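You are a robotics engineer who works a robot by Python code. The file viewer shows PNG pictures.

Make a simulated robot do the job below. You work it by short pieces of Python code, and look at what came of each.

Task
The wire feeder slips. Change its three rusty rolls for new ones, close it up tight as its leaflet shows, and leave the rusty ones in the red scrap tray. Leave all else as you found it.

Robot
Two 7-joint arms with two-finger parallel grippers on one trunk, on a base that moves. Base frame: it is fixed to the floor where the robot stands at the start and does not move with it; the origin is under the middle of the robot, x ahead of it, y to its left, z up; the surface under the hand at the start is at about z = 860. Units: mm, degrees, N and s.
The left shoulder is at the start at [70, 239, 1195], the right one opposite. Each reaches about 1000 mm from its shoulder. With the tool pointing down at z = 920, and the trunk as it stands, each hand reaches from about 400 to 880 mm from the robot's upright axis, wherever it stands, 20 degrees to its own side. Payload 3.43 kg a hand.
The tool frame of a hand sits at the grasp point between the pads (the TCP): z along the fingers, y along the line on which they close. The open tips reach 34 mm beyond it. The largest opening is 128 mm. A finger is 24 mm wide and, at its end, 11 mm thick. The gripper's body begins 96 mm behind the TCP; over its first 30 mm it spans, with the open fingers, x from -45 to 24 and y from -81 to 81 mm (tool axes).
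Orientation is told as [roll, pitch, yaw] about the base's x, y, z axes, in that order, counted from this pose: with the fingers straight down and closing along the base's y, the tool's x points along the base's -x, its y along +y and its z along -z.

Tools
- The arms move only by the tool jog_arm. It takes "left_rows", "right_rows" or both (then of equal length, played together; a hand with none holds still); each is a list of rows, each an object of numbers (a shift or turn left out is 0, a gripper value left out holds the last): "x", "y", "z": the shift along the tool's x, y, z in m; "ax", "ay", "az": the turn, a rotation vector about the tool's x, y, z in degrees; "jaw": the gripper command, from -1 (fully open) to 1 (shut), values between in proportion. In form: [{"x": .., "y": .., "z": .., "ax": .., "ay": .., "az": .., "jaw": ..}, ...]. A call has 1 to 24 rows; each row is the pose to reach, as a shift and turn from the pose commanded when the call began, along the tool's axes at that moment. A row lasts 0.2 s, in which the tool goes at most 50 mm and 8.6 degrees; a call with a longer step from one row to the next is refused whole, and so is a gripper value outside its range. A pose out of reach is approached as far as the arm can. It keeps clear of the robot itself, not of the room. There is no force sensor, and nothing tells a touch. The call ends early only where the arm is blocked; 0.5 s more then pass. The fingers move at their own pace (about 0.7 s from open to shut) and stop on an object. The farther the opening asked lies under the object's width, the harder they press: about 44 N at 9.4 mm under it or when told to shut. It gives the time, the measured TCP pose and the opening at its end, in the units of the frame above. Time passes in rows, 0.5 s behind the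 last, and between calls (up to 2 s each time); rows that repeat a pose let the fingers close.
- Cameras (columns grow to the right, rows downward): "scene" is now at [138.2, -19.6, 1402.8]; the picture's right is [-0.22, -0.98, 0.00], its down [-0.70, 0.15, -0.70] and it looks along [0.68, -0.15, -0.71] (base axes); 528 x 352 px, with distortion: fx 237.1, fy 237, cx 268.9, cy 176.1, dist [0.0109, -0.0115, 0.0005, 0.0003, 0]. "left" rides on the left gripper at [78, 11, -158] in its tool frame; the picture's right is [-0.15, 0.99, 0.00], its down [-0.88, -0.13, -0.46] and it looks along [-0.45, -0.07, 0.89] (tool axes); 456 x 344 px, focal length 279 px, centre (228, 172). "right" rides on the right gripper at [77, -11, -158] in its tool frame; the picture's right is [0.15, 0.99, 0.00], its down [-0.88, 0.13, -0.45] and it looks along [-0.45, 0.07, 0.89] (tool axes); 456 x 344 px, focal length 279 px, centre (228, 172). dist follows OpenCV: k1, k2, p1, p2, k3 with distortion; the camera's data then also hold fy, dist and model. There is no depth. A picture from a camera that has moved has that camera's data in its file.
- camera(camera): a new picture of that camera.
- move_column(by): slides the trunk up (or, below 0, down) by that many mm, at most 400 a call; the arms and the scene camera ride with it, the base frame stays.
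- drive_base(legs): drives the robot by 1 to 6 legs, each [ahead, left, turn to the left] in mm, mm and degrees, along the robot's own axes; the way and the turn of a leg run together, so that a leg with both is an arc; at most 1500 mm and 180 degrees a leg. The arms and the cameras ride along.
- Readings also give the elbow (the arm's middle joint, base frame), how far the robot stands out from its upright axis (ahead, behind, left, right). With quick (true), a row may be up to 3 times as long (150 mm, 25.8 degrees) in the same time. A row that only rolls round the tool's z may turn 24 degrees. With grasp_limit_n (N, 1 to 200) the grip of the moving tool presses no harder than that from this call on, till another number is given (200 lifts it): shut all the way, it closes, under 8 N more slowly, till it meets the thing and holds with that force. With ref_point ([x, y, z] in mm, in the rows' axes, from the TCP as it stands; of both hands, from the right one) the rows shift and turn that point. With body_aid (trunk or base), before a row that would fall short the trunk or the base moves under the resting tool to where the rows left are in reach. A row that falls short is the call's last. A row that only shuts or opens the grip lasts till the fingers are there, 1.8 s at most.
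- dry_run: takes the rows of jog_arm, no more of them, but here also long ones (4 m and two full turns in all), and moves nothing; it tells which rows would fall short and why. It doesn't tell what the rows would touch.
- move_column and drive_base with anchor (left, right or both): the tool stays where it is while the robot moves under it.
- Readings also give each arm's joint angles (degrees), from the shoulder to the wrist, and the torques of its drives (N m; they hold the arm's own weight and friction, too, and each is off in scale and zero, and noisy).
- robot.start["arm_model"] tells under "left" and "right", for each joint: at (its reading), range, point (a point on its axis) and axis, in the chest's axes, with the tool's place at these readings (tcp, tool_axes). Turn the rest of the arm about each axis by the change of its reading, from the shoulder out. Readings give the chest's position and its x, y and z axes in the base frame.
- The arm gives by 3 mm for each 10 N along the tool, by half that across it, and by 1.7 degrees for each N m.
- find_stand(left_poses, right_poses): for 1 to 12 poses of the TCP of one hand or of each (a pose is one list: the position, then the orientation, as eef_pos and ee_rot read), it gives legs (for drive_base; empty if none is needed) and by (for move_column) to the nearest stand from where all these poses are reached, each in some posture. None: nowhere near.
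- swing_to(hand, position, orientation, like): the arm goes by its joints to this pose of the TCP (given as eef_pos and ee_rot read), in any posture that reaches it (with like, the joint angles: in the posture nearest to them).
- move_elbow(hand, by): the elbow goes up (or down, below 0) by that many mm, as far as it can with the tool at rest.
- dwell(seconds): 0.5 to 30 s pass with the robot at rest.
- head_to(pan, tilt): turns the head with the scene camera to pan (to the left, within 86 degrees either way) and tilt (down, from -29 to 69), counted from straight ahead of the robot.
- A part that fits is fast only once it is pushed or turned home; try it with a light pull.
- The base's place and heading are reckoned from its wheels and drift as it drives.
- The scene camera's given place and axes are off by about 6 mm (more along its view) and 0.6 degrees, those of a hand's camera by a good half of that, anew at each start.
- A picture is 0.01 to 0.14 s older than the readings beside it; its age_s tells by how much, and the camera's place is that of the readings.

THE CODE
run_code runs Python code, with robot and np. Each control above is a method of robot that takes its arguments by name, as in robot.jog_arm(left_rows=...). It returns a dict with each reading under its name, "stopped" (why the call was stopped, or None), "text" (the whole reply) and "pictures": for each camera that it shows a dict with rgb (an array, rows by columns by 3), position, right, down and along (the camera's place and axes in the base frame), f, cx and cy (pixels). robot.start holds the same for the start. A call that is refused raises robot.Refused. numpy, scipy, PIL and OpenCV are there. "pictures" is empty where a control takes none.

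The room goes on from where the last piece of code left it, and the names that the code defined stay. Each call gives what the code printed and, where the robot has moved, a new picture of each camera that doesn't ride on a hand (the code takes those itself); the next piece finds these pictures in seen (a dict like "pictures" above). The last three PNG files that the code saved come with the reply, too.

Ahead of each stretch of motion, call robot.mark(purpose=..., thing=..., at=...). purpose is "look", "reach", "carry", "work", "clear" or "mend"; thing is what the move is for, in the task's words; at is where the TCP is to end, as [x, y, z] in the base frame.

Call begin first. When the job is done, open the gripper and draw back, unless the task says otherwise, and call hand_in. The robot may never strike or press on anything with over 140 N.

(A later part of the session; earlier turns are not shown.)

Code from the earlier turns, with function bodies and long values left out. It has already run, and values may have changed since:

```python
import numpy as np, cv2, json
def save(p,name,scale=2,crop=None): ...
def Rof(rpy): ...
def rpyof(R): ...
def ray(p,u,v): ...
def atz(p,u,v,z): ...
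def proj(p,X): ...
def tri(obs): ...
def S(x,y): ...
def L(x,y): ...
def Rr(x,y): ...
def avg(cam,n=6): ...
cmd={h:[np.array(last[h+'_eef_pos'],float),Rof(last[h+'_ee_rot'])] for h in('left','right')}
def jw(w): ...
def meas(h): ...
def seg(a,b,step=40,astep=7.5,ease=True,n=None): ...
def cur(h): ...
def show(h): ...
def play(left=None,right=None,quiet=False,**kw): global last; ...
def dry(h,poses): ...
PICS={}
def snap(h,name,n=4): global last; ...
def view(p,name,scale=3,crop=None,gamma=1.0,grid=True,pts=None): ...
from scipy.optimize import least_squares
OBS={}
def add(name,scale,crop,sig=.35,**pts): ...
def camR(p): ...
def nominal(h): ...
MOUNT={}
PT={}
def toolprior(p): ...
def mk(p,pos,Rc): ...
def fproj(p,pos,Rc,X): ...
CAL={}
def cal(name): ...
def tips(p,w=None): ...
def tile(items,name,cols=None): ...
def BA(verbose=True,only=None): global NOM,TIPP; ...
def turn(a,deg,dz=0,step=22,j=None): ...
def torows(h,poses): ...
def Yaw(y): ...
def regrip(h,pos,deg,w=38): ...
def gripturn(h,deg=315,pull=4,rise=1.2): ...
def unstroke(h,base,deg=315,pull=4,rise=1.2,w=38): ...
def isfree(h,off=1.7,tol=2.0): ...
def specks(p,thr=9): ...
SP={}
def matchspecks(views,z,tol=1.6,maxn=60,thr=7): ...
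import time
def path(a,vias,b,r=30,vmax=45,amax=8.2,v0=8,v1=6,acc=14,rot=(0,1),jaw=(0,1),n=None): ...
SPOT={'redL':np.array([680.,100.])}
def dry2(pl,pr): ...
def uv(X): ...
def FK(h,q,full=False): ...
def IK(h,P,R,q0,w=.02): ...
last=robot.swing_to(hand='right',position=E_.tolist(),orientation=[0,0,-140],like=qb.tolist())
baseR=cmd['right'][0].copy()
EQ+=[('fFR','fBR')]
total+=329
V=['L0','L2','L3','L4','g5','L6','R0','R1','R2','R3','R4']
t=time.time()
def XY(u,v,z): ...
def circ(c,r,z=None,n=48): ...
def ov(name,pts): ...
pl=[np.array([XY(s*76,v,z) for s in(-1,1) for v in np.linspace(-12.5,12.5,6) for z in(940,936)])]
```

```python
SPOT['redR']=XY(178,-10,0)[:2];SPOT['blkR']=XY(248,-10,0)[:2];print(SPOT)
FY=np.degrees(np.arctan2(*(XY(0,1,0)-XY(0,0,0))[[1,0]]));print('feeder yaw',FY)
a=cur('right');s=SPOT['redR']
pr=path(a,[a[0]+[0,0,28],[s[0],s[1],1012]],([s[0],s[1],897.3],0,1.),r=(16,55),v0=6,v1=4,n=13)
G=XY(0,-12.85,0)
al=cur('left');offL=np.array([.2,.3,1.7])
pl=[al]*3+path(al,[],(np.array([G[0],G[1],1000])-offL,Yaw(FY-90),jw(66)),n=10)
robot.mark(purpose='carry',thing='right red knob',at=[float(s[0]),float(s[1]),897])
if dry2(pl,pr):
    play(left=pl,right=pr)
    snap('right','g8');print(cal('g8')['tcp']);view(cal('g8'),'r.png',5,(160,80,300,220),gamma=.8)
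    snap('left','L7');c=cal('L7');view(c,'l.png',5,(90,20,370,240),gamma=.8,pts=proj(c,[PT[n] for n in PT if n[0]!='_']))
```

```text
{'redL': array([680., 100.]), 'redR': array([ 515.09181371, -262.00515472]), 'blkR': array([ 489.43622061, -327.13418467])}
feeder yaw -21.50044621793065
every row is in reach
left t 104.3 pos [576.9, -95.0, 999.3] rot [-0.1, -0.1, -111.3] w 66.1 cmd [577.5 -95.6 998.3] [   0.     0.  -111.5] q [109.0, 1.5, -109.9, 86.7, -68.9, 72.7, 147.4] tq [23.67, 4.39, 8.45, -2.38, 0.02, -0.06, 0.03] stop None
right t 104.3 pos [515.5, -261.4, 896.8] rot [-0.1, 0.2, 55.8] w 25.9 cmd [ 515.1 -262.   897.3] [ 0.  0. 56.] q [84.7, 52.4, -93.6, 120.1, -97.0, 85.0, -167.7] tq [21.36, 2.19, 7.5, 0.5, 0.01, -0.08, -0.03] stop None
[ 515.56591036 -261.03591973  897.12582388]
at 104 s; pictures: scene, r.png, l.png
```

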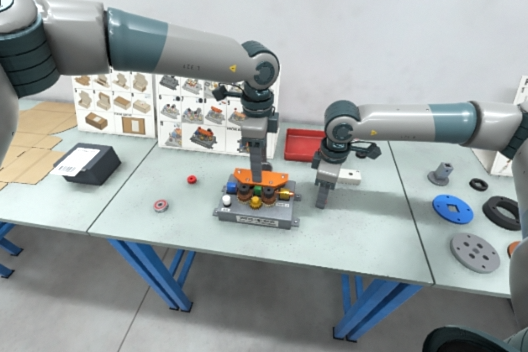

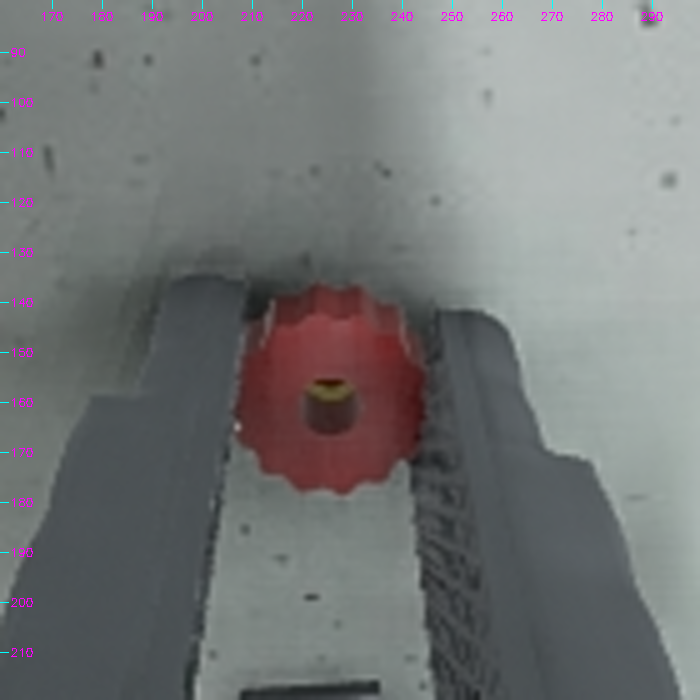

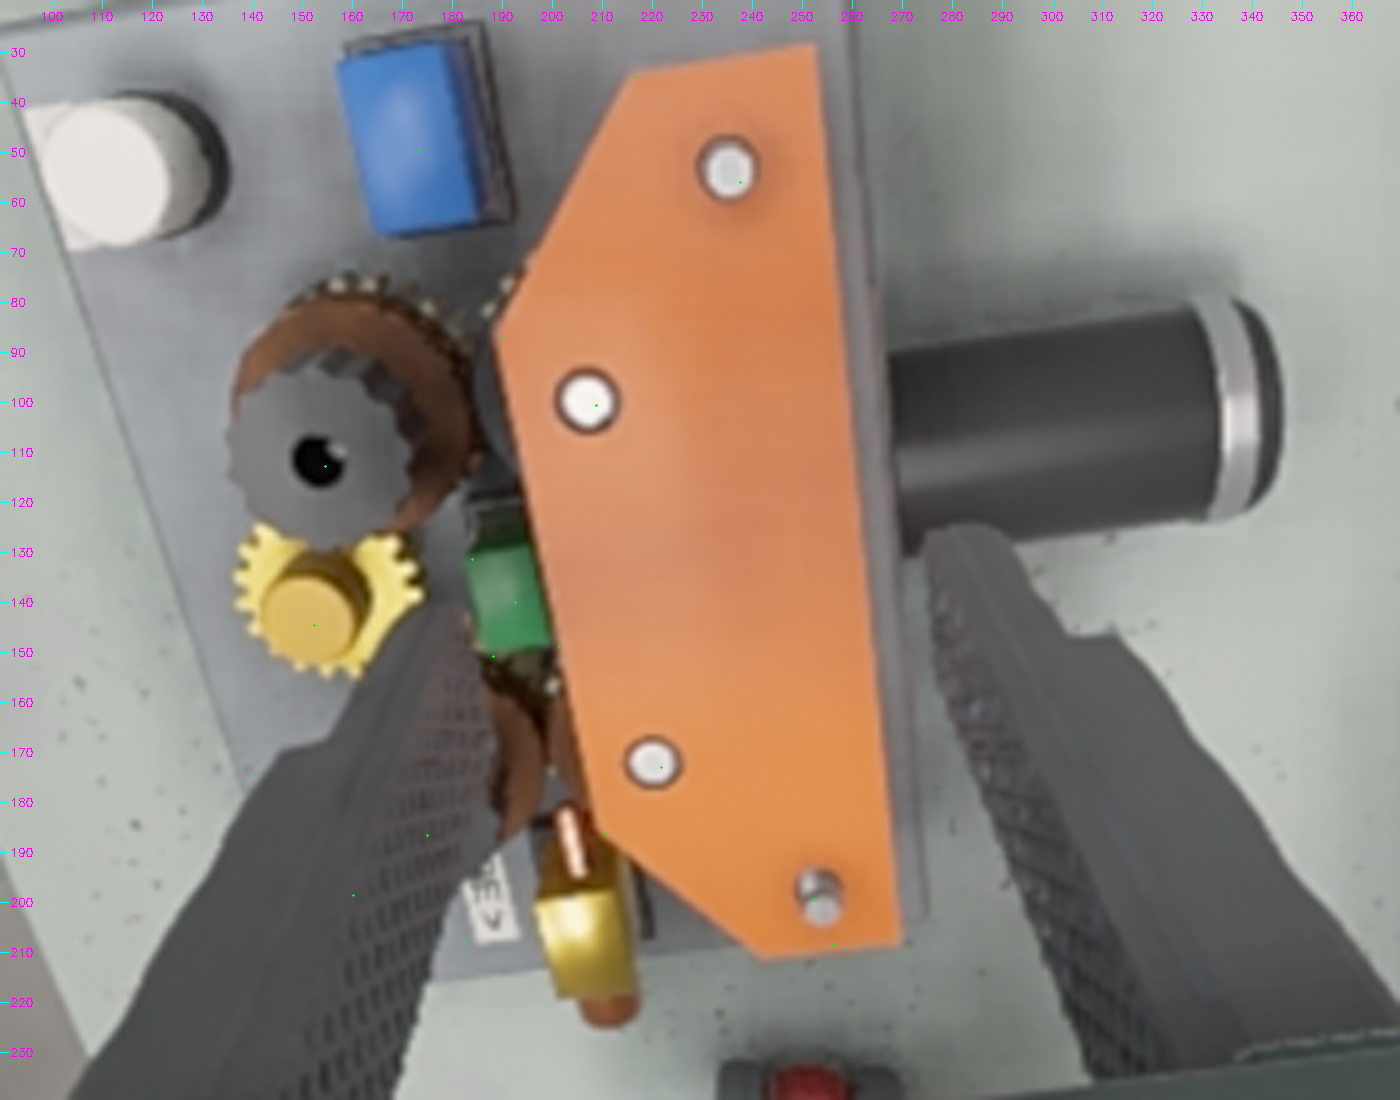

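```python
from scipy.spatial import cKDTree
ZT=860.35
SPM=[]
def addmap(name):
    c=CAL[name]
    if name not in SP:SP[name]=specks(PICS[name],7)
    for u,v,s in SP[name]:
        X=atz(c,u,v,ZT);d=np.linalg.norm(X-c['position'])
        if d>480:continue
        if SPM:
            A=np.array([q[0] for q in SPM]);i=np.linalg.norm(A-X,axis=1).argmin()
            if np.linalg.norm(A[i]-X)<1.0:
                w=SPM[i][1];wn=(300/d)**2;SPM[i]=[(A[i]*w+X*wn)/(w+wn),w+wn];continue
        SPM.append([X,(300/d)**2])
for v in V:addmap(v)
print(len(SPM))
def loc(name,grow=True,verbose=True):
    CAL.pop(name,None);p=PICS[name];c=cal(name);t,Rm=MOUNT[p['cam']];P0,R0_=c['tcp'],c['R']
    SP[name]=specks(p,7);sp=SP[name];A=np.array([q[0] for q in SPM]);T=cKDTree(A[:,:2])
    fx=[(PT[k],OBS[(v,k)]) for v,k in OBS if v==name and k in PT]
    def solve(Xs,os,x0):
        def f(x):
            R=R0_@cv2.Rodrigues(np.radians(x[3:]))[0];P=P0+x[:3]
            r=((fproj(p,P+R@t,R@Rm,Xs)-os[:,:2])/os[:,2:]).ravel() if len(Xs) else []
            return np.r_[r,x/[.55,.55,.55,.1,.1,.1]]
        s=least_squares(f,x0,loss='soft_l1',f_scale=1.5);x=s.x
        R=R0_@cv2.Rodrigues(np.radians(x[3:]))[0];P=P0+x[:3];q=mk(p,P+R@t,R@Rm);q['tcp']=P;q['R']=R;return x,q,s
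    Xf=np.array([a for a,b in fx]).reshape(-1,3);of=np.array([b for a,b in fx]).reshape(-1,3)
    x=np.zeros(6);nm=0
    if len(fx):x,c,s=solve(Xf,of,x)
    if len(sp):
        W=np.array([atz(c,u,v,ZT) for u,v,_ in sp]);sh=np.zeros(2);best=0
        for dx in np.arange(-2.4,2.5,.4):
            for dy in np.arange(-2.4,2.5,.4):
                sc=np.exp(-(T.query(W[:,:2]+[dx,dy])[0]/.6)**2).sum()-.1*(dx*dx+dy*dy)
                if sc>best:best,sh=sc,np.array([dx,dy])
        for tol in(1.1,.9):
            d,i=T.query(W[:,:2]+sh);m=d<tol;nm=m.sum()
            if nm<4:nm=0;break
            x,c,s=solve(np.vstack([Xf,A[i[m]]]),np.vstack([of,np.c_[sp[m,:2],np.full(nm,.4)]]),x)
            W=np.array([atz(c,u,v,ZT) for u,v,_ in sp]);sh=np.zeros(2)
    CAL[name]=c
    if grow and (nm>=6 or len(fx)>=3):addmap(name)
    if verbose:print(name,'specks',nm,'/',len(sp),'pts',len(fx),'corr',x.round(2),'tcp',c['tcp'].round(2),'rpy',rpyof(c['R']).round(2),'tcp-cmd',(c['tcp']-p['cmd'][0]).round(2))
    return c
c=loc('L7',grow=False)
add('L7',5,(90,20),blkL=(319,462),axL=(587,401),axR=(653,762),yel=(307,620),stL=(728,168),stR=(821,907),hL=(727,167),hR=(819,892))
add('L7',5,(90,20),sig=.6,pFL=(494,334),pFR=(599,834),pL=(633,73))
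c=loc('L7')
for n,(x,y) in dict(cBL=(815,43),cL=(633,73),cFL=(494,334),cFR=(599,834),cR=(762,959),cBR=(903,941),hL=(727,167),hR=(819,892)).items():print(n,uv(atz(c,90+(x+.5)/5-.5,20+(y+.5)/5-.5,939.9)))
for z in(946,948,950):print(uv(atz(c,*OBS[('L7','stR')][:2],z)),uv(atz(c,*OBS[('L7','stL')][:2],z)))
loc('g8');
```

```text
460
L7 specks 29 / 33 pts 0 corr [ 0.67 -1.01  0.48 -0.03 -0.03 -0.09] tcp [577.61 -95.1  999.73] rpy [  -0.13   -0.12 -111.24] tcp-cmd [0.13 0.54 1.43]
L7 specks 29 / 33 pts 7 corr [ 0.77 -0.97  0.48 -0.01 -0.05 -0.09] tcp [577.7  -95.07 999.72] rpy [  -0.14   -0.14 -111.24] tcp-cmd [0.23 0.58 1.42]
cBL [-75.9  14.  939.9]
cL [-75.9 -11.7 939.9]
cFL [-43.8 -38.6 939.9]
cFR [ 45.4 -38.3 939.9]
cR [ 77.  -12.4 939.9]
cBR [ 76.8  14.5 939.9]
hL [-6.190e+01 -3.000e-01  9.399e+02]
hR [ 6.360e+01 -1.000e-01  9.399e+02]
[ 6.29e+01 -1.00e-01  9.46e+02] [-6.22e+01 -2.00e-01  9.46e+02]
[ 6.16e+01 -2.00e-01  9.48e+02] [-6.24e+01 -3.00e-01  9.48e+02]
[ 6.02e+01 -2.00e-01  9.50e+02] [-6.25e+01 -3.00e-01  9.50e+02]
g8 specks 108 / 143 pts 0 corr [-0.41 -1.02 -0.74  0.03 -0.14  0.02] tcp [ 515.16 -262.06  896.38] rpy [-8.000e-02  4.000e-02  5.586e+01] tcp-cmd [ 0.07 -0.05 -0.92]
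at 104 s; pictures: none, as the robot has not moved
```

```python
offL=np.array([.2,.55,1.4]);offR=np.array([0,0,-.4])
G=XY(0,-12.1,970.6)
a=cur('right');s=a[0]
pr=[(s,a[1],jw(44))]*2+path((s,a[1],jw(44)),[s+[0,0,60]],([500,-285,1030],-60,jw(44)),r=30,rot=(.2,1))
al=cur('left')
pl=path(al,[],(G-offL,Yaw(FY-90),jw(62)),v0=5,v1=2,acc=4)
robot.mark(purpose='reach',thing='orange plate of the wire feeder',at=G.round(1).tolist())
if dry2(pl,pr):
    play(left=pl,right=pr)
    snap('left','L8');c=loc('L8');print(uv(c['tcp']))
    view(c,'l.png',5,(90,0,370,240),gamma=.8,pts=proj(c,[PT[n] for n in PT if n[0]!='_']))
    snap('right','R5');c=loc('R5');view(c,'r.png',2.5,gamma=.8)
```

```text
every row is in reach
left t 107.3 pos [578.8, -96.0, 971.4] rot [0.2, 0.1, -111.7] w 62.1 cmd [578.2 -96.2 969.2] [   0.     0.  -111.5] q [107.8, 0.7, -112.6, 87.0, -70.2, 69.7, 147.5] tq [25.78, 3.66, 8.46, -3.56, 0.05, -0.05, 0.05] stop None
right t 107.3 pos [500.8, -284.5, 1030.2] rot [0.0, 0.1, -4.0] w 43.9 cmd [ 500. -285. 1030.] [ 0.  0. -4.] q [98.5, 56.2, -88.5, 122.3, -81.7, 94.6, -109.6] tq [20.91, -0.83, 7.64, -1.56, 0.01, 0.0, -0.04] stop None
L8 specks 37 / 40 pts 0 corr [ 0.01 -0.17 -0.08  0.06  0.02  0.  ] tcp [578.47 -95.5  970.61] rpy [ 5.0000e-02  1.3000e-01 -1.1172e+02] tcp-cmd [0.29 0.68 1.41]
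[-1.000e-01 -1.210e+01  9.706e+02]
R5 specks 122 / 146 pts 0 corr [ 0.49 -0.46 -0.04  0.06 -0.12 -0.  ] tcp [ 500.88 -284.5  1030.03] rpy [-0.05 -0.03 -3.91] tcp-cmd [0.88 0.5  0.03]
at 107 s; pictures: scene, l.png, r.png
```

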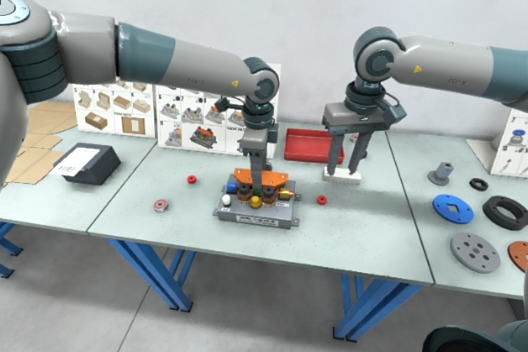

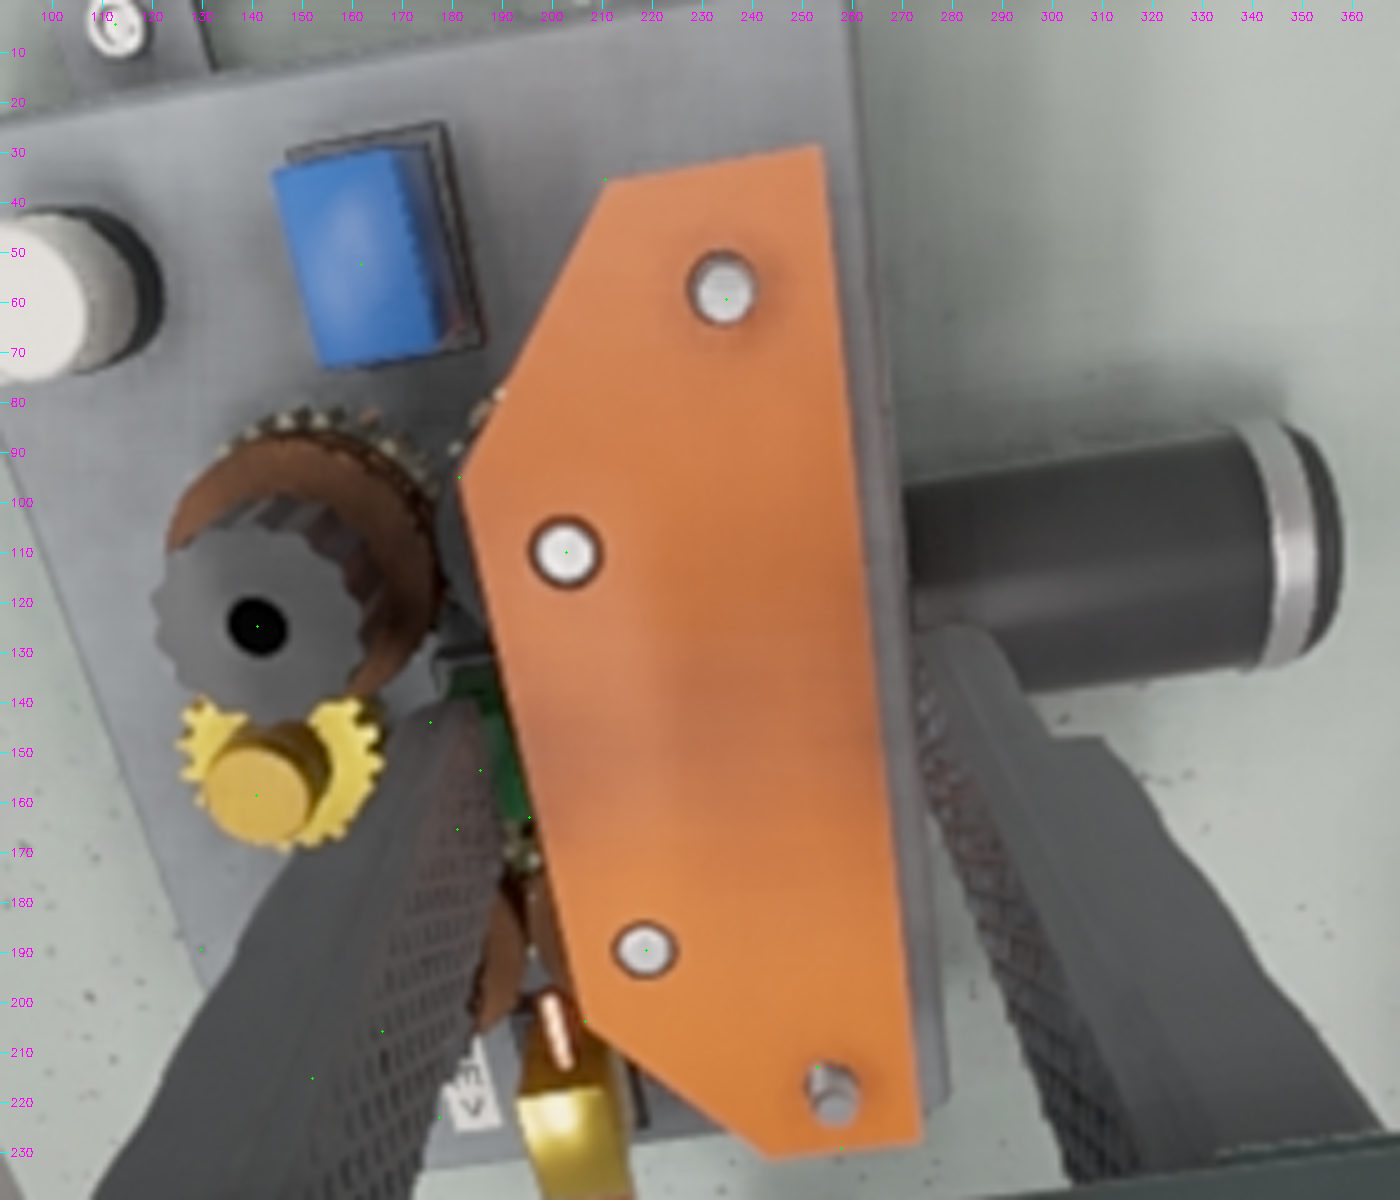

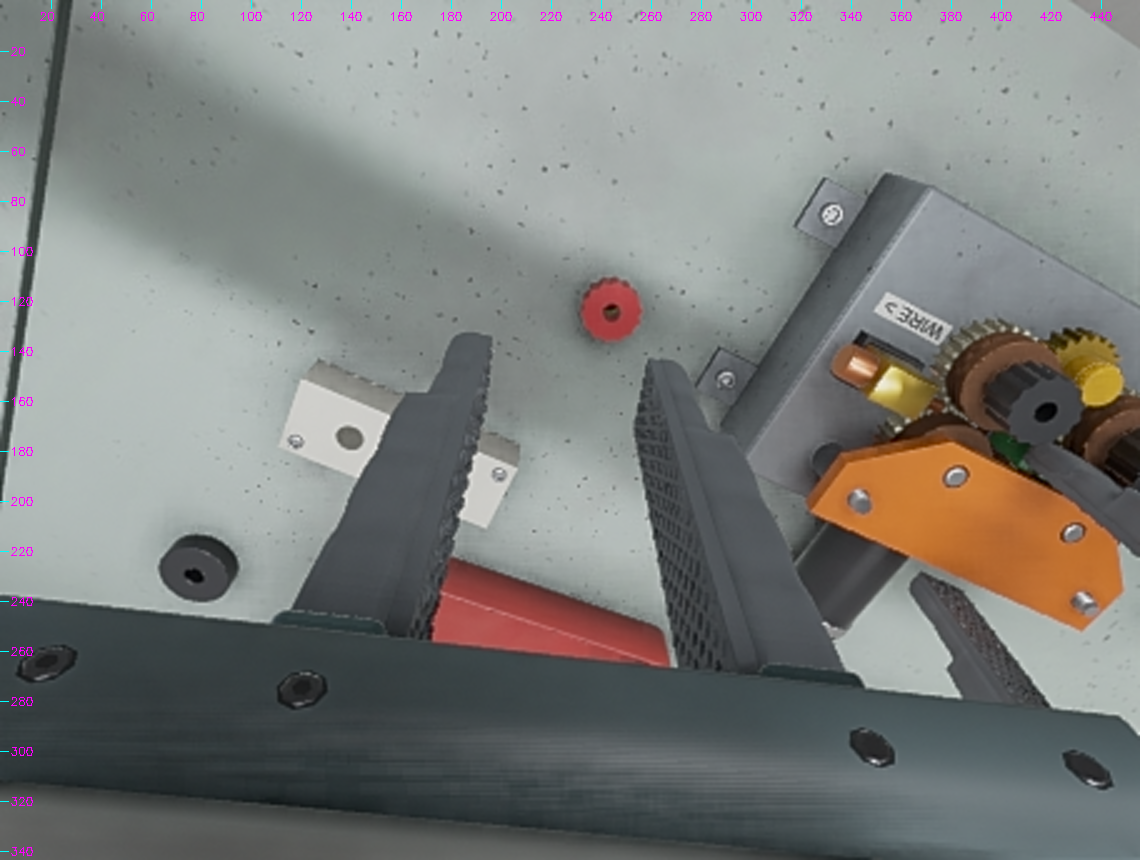

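```python
snap('right','R5',12);c=loc('R5',grow=False);cl=CAL['L8']
T=np.array([cl['tcp']+cl['R']@np.array([x,s*(31.05+.77),z]) for s in(-1,1) for x in(-11.5,11.5) for z in(33,28,23,13)])
view(c,'a.png',12,(355,160,456,260),gamma=.7,pts=proj(c,T))
```

```text
R5 specks 163 / 178 pts 0 corr [ 0.52 -0.45 -0.03  0.07 -0.11 -0.  ] tcp [ 500.91 -284.48 1030.04] rpy [-0.05 -0.02 -3.91] tcp-cmd [0.91 0.52 0.04]
at 107 s; pictures: a.png
```

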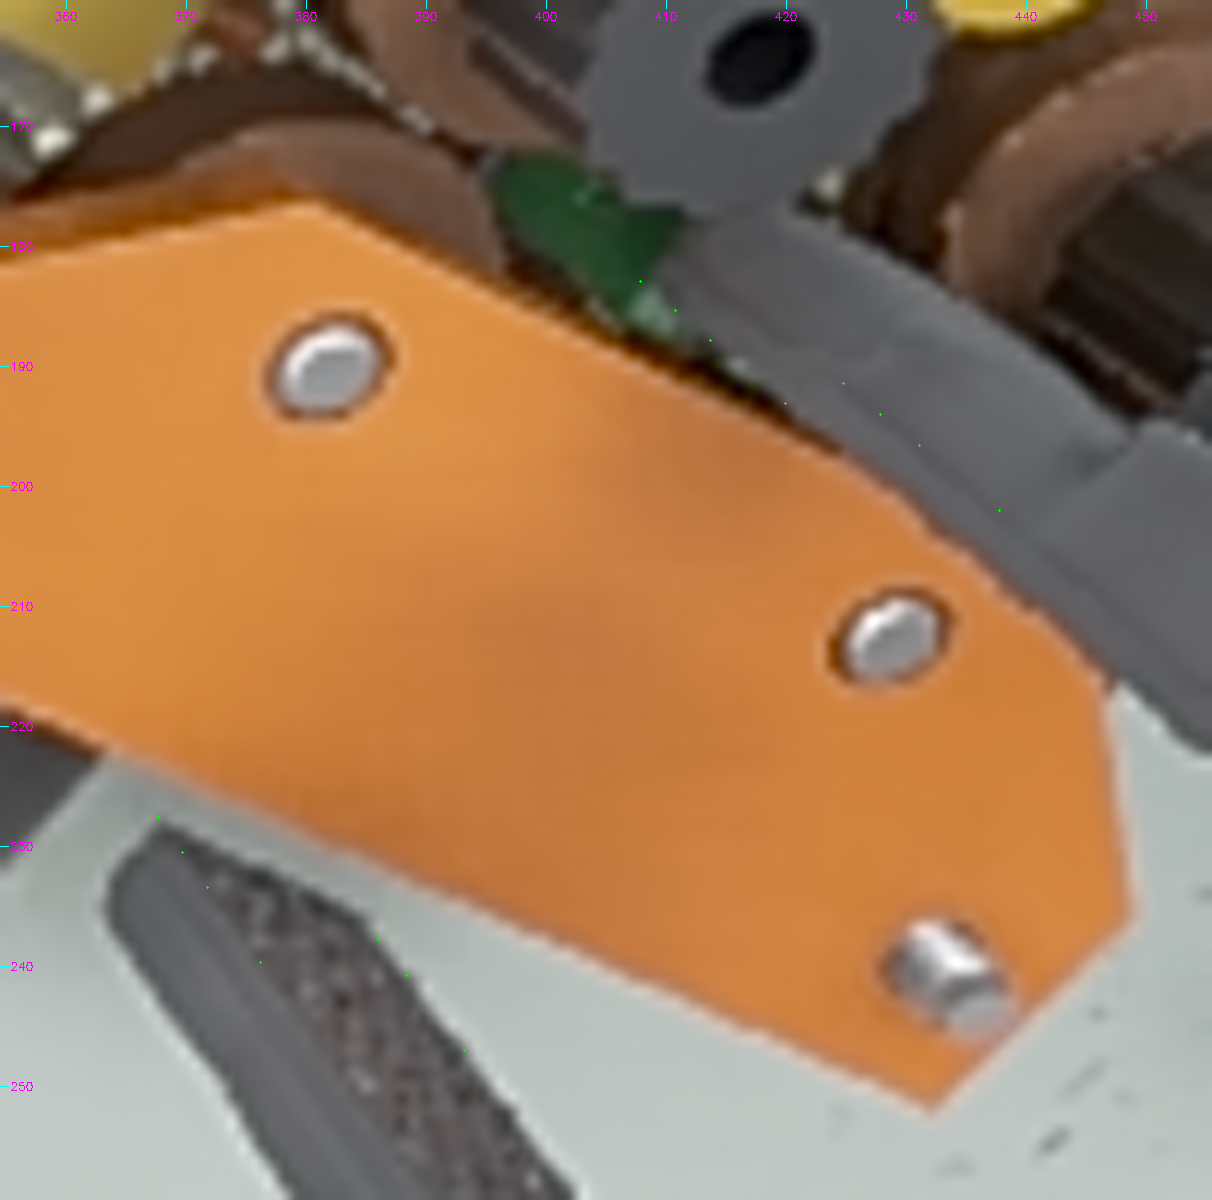

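```python
p,R,j=cur('left');p=p+[0,0,-1.5]
play(left=[(p,R,j)]+[(p,R,1.)]*3,grasp_limit_n=16)
snap('left','P0');c=loc('P0');print(uv(c['tcp']))
robot.mark(purpose='carry',thing='orange plate of the wire feeder',at=[715,215,897])
play(left=path(cur('left'),[],(p+[0,0,22],0,1.),v0=3,v1=5,acc=3))
snap('left','P1');c=loc('P1');print(uv(c['tcp']))
tile([(PICS['P0'],4,(140,10,320,245),.8,None),(PICS['P1'],4,(140,10,320,245),.8,None)],'a.png')
snap('right','R6',6);view(PICS['R6'],'b.png',7,(300,130,456,280),gamma=.8)
```

```text
left t 109.1 pos [578.0, -96.3, 970.3] rot [-0.1, 0.1, -111.4] w 52.0 cmd [578.2 -96.2 967.7] [   0.     0.  -111.5] q [107.7, 0.6, -112.6, 86.8, -70.1, 69.7, 147.7] tq [23.32, 3.51, 7.33, -3.29, -0.16, 0.08, -0.07] stop None
P0 specks 43 / 45 pts 0 corr [ 0.8   0.19 -0.86 -0.05  0.03  0.04] tcp [578.46 -95.59 969.88] rpy [-3.0000e-02  1.8000e-01 -1.1142e+02] tcp-cmd [0.28 0.59 2.18]
[-1.000e-01 -1.200e+01  9.699e+02]
left t 110.5 pos [579.2, -96.1, 991.6] rot [-0.1, 0.2, -111.4] w 52.0 cmd [578.2 -96.2 989.7] [   0.     0.  -111.5] q [109.3, 0.9, -111.4, 86.8, -68.7, 71.3, 147.2] tq [25.91, 4.48, 8.8, -3.6, 0.2, 0.02, -0.01] stop None
P1 specks 45 / 48 pts 0 corr [-0.35 -0.13 -0.23 -0.01  0.01  0.06] tcp [578.48 -95.64 991.4 ] rpy [-5.0000e-02  1.8000e-01 -1.1145e+02] tcp-cmd [0.31 0.54 1.7 ]
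[ -0.  -12.  991.4]
at 111 s; pictures: scene, a.png, b.png
```

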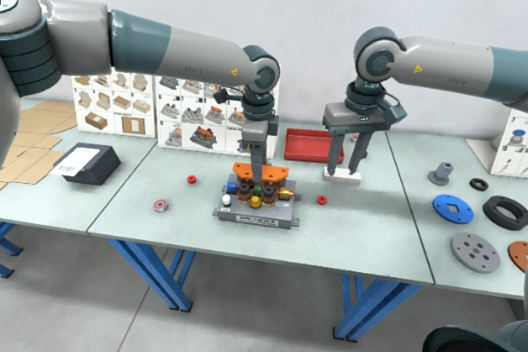

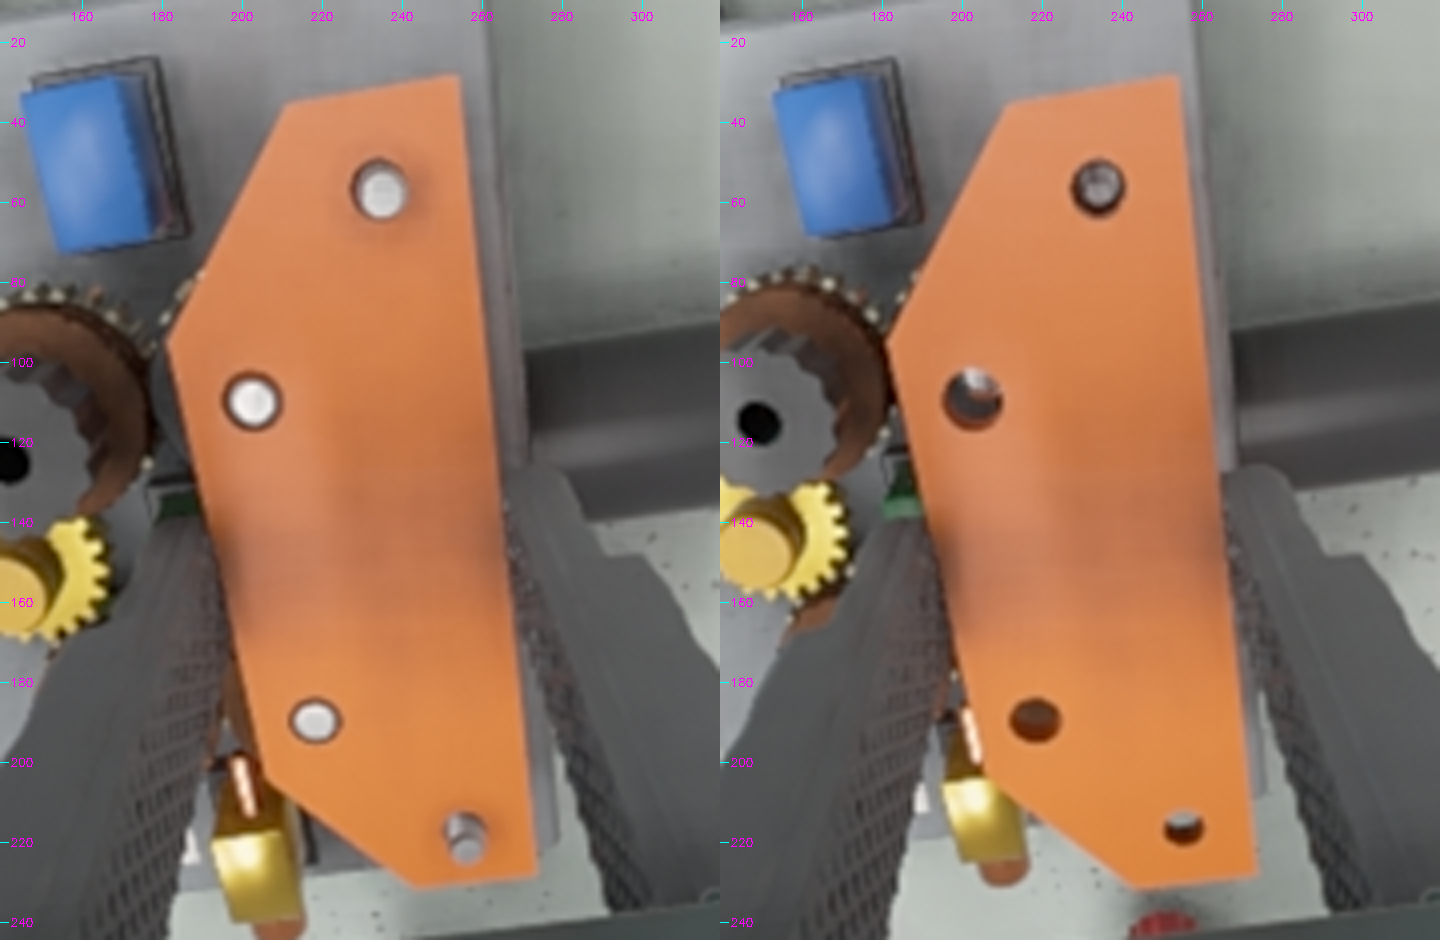

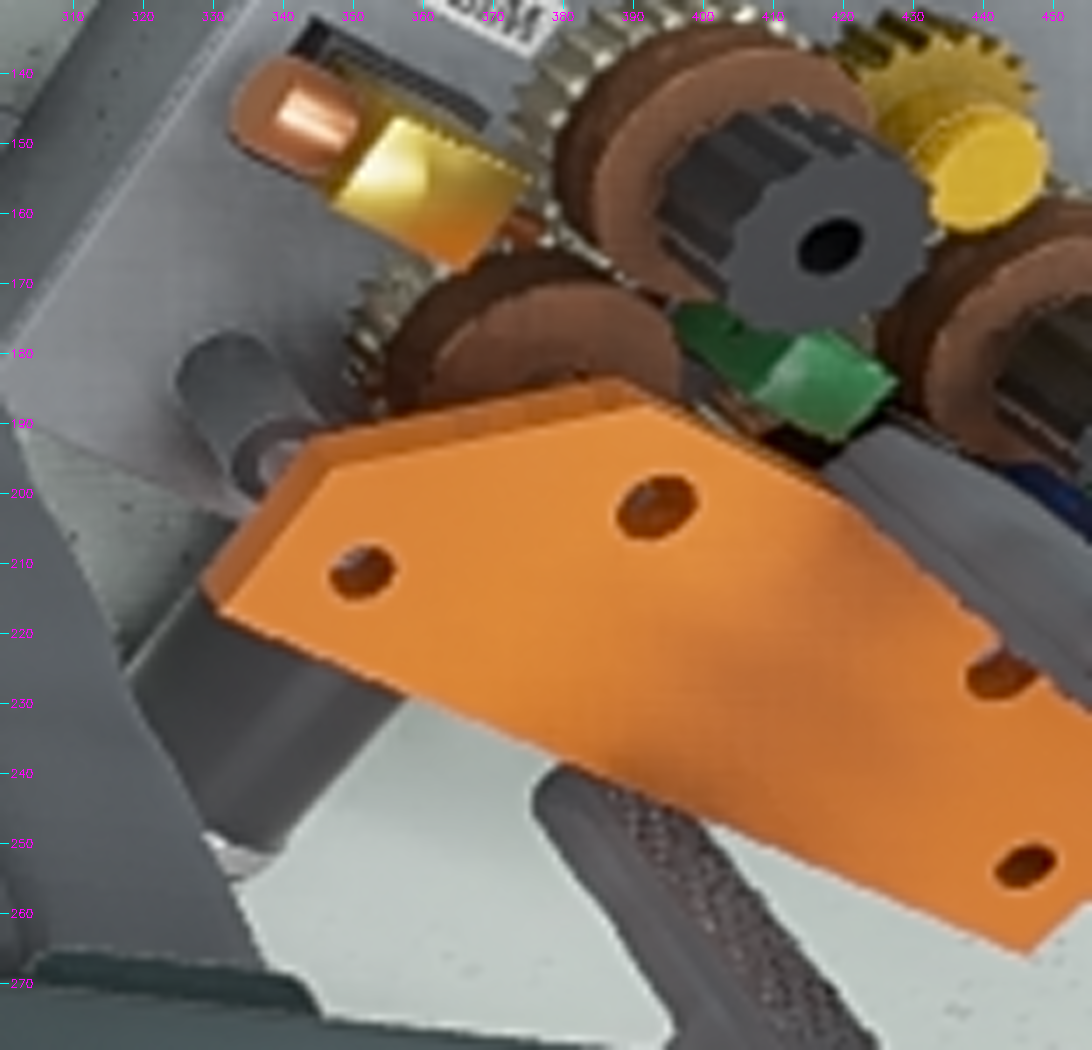

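```python
SPOT['plate']=np.array([712.,215.])
a=cur('left');s=SPOT['plate']
pl=path(a,[a[0]+[0,0,18],[s[0],s[1],1010]],(np.array([s[0],s[1],897.0])-offL,0,1.),r=(14,70),v0=6,v1=3,acc=11,n=17)
kb=PT['blkR'];offR=np.array([0,.2,-.3])
pr=path(cur('right'),[[kb[0],kb[1],1030]],(np.array([kb[0],kb[1],974.8])-offR,-120,jw(40)),r=40,v0=3,acc=3,v1=4,rot=(0,.9),n=17)
print(len(pl),len(pr))
if dry2(pl,pr):
    play(left=pl,right=pr,grasp_limit_n=16)
    snap('left','P2');c=loc('P2');view(c,'l.png',3,gamma=.8)
    snap('right','R7');c=loc('R7');view(c,'r.png',4,(60,0,400,260),gamma=.8,pts=proj(c,[PT[n] for n in PT if n[0]!='_']))
    print(c['R'].T@(PT['blkR']-c['tcp']))
```

```text
17 17
every row is in reach
left t 114.7 pos [711.5, 216.0, 897.2] rot [-0.1, 0.1, -111.4] w 52.0 cmd [711.8 214.4 895.6] [   0.     0.  -111.5] q [99.8, 28.5, -117.4, 77.8, -76.3, 69.8, 113.5] tq [26.6, -0.25, 7.57, -2.71, 0.02, 0.11, -0.06] stop None
right t 114.7 pos [516.2, -104.3, 974.1] rot [-0.2, -0.2, -124.0] w 40.0 cmd [ 516.6 -105.9  975.1] [   0.    0. -124.] q [98.2, 31.5, -97.2, 116.9, -85.1, 84.3, 28.6] tq [25.17, 1.5, 7.87, -0.64, -0.13, -0.04, -0.05] stop None
P2 specks 14 / 69 pts 0 corr [ 0.19  0.2  -0.49  0.03 -0.    0.01] tcp [711.4  216.5  897.76] rpy [-1.2000e-01  7.0000e-02 -1.1141e+02] tcp-cmd [-0.4   2.05  2.16]
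R7 specks 81 / 85 pts 0 corr [ 0.26 -0.38  0.14 -0.   -0.03 -0.14] tcp [ 516.82 -105.    975.08] rpy [  -0.16   -0.22 -123.8 ] tcp-cmd [ 0.23  0.94 -0.02]
[-0.66575154  0.27557387 20.73133912]
at 115 s; pictures: scene, l.png, r.png
```

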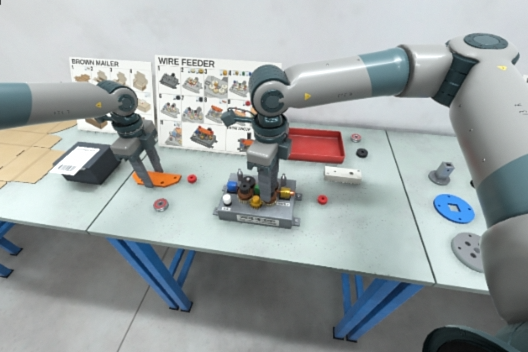

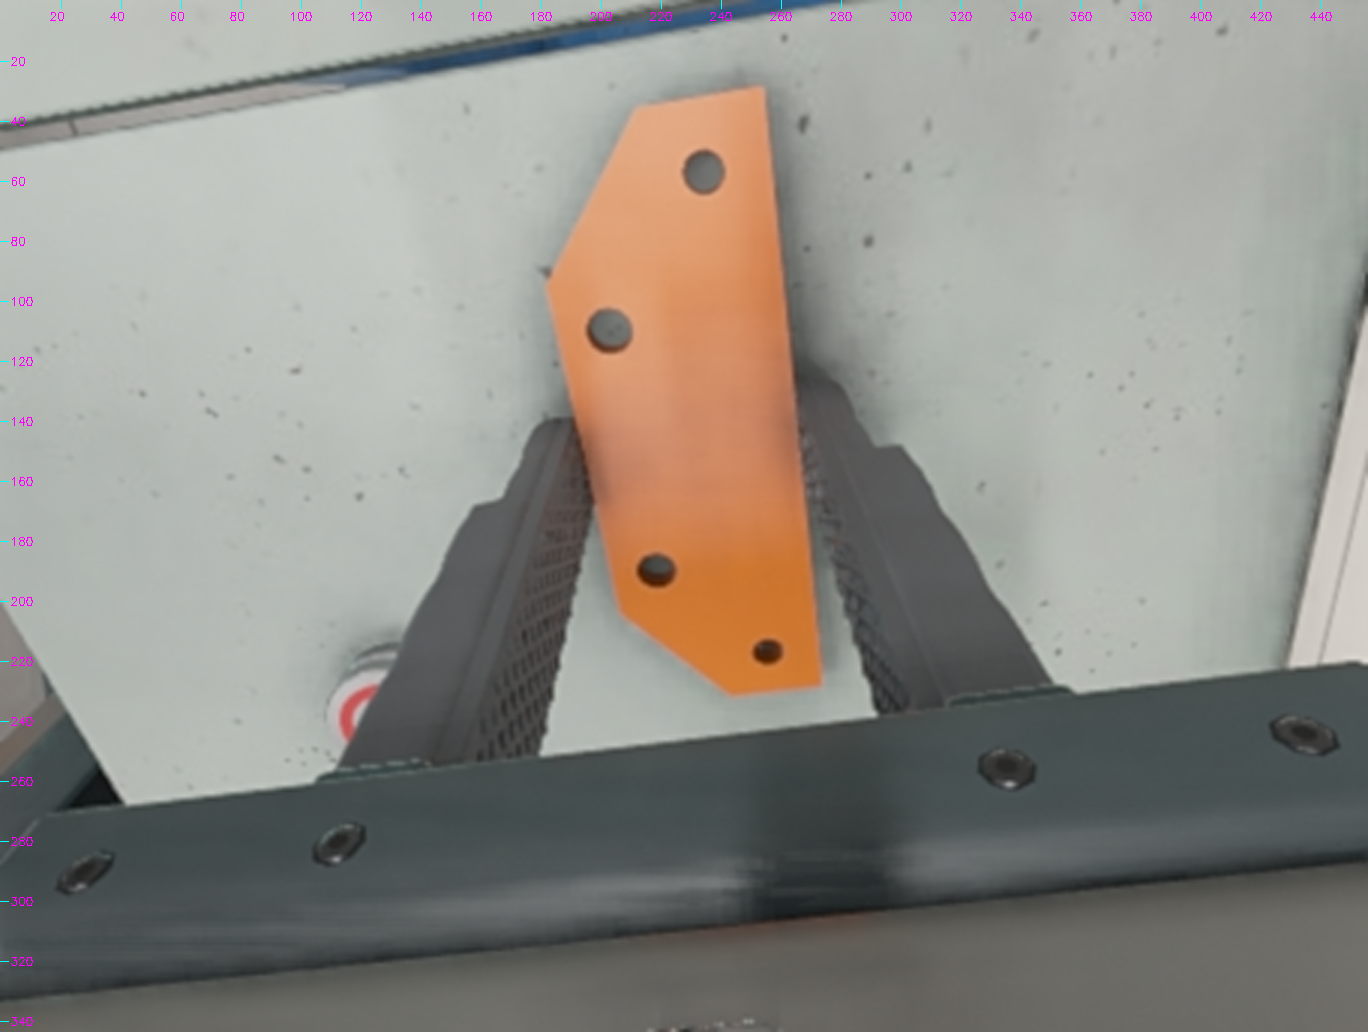

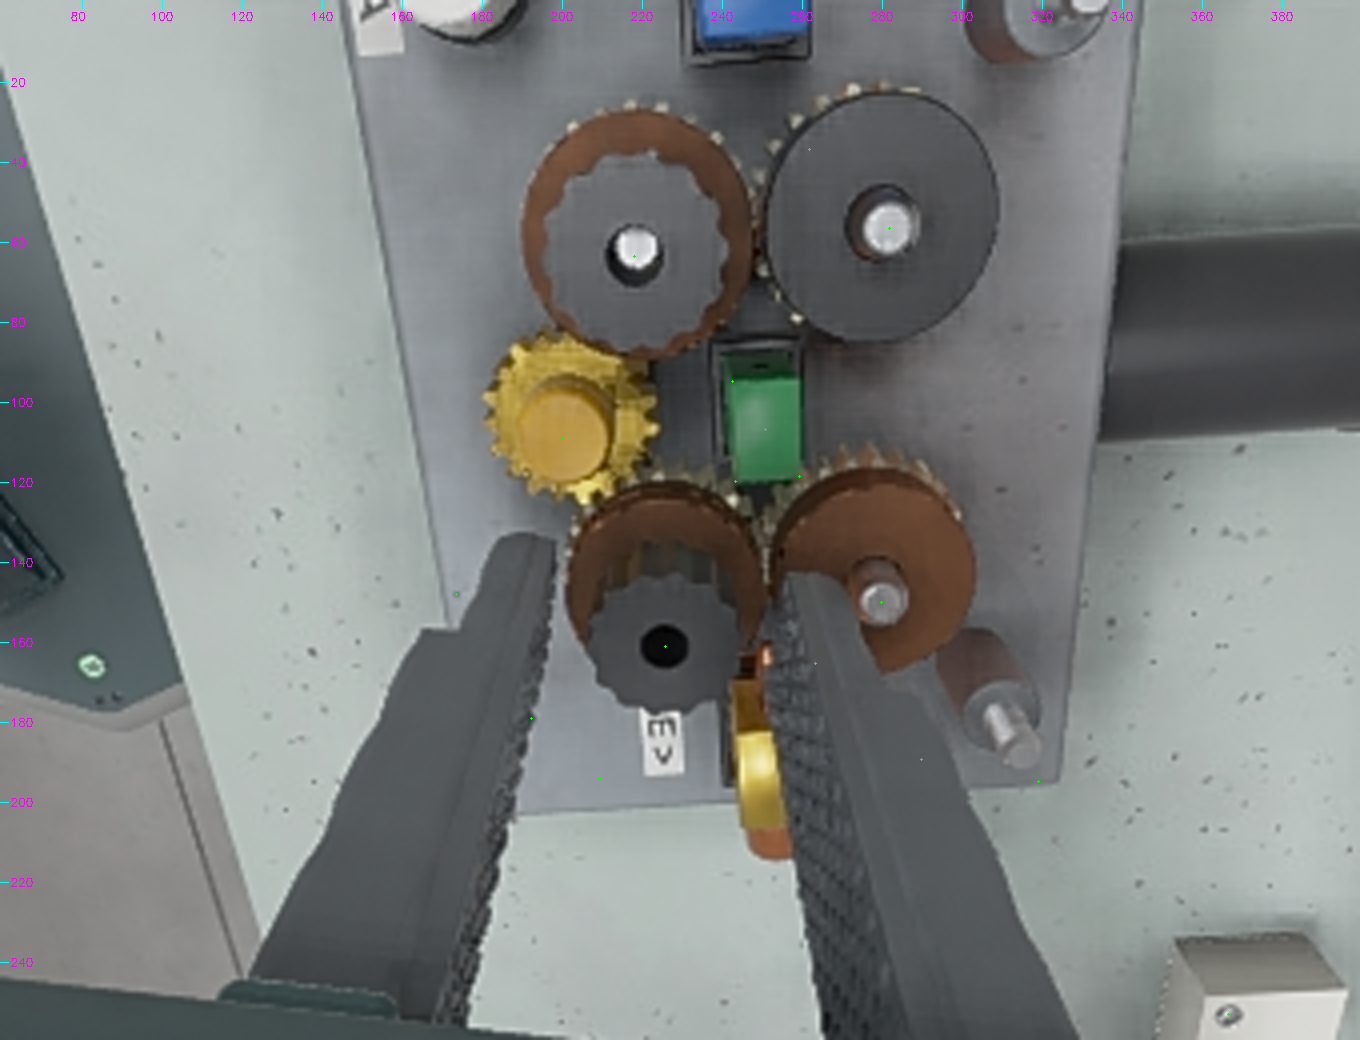

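```python
a=cur('left');lo=a[0]+[0,0,-1.2]
baseR=cmd['right'][0]+[-.2,-.6,0];ar=(baseR,cmd['right'][1],jw(40))
robot.mark(purpose='work',thing='right black knob',at=[516.6,-105.7,979])
play(left=[(lo,a[1],1.),(lo,a[1],jw(66))],right=[ar,ar],quiet=True)
PLATE_CMD=lo.copy()
pl=[(lo,a[1],jw(66))]+path((lo,a[1],jw(66)),[lo+[0,0,70]],([620,150,1030],-75,jw(42)),r=35,rot=(.2,1),jaw=(.4,1))
g=(baseR,ar[1],1.)
pr=[g]*2+turn(g,190,dz=.7,step=20)
print(len(pl),len(pr))
if dry2(pl,pr):
    play(left=pl,right=pr,grasp_limit_n=200);total=190
    snap('right','R8');c=loc('R8');view(c,'r.png',4,(60,0,400,260),gamma=.8,pts=proj(c,[PT[n] for n in PT if n[0]!='_']))
    snap('left','L9');c=loc('L9');view(c,'l.png',3,gamma=.8)
```

```text
14 13
every row is in reach
left t 119.8 pos [619.6, 150.9, 1031.9] rot [-0.1, 0.2, 173.4] w 41.6 cmd [ 620.  150. 1030.] [  0.    0.  173.5] q [109.8, 31.1, -107.2, 97.9, -74.4, 81.2, 56.5] tq [23.83, -0.27, 8.7, -2.42, 0.12, -0.06, -0.05] stop None
right t 119.8 pos [515.9, -105.9, 975.1] rot [-0.1, 0.0, 65.9] w 25.4 cmd [ 516.4 -106.5  975.8] [ 0.  0. 66.] q [95.1, 31.9, -92.8, 117.3, -86.6, 88.0, -160.8] tq [25.51, 2.42, 7.29, -0.78, -0.2, 0.47, 0.06] stop None
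R8 specks 77 / 81 pts 0 corr [ 0.32  0.12  0.61  0.08  0.03 -0.07] tcp [ 516.52 -105.39  976.02] rpy [-2.400e-01  3.000e-02  6.608e+01] tcp-cmd [0.14 1.15 0.22]
L9 specks 41 / 51 pts 0 corr [ 0.07 -0.87  0.42  0.01  0.05  0.03] tcp [ 619.33  151.15 1031.92] rpy [-1.2000e-01  2.6000e-01  1.7335e+02] tcp-cmd [-0.67  1.15  1.92]
at 120 s; pictures: scene, r.png, l.png
```

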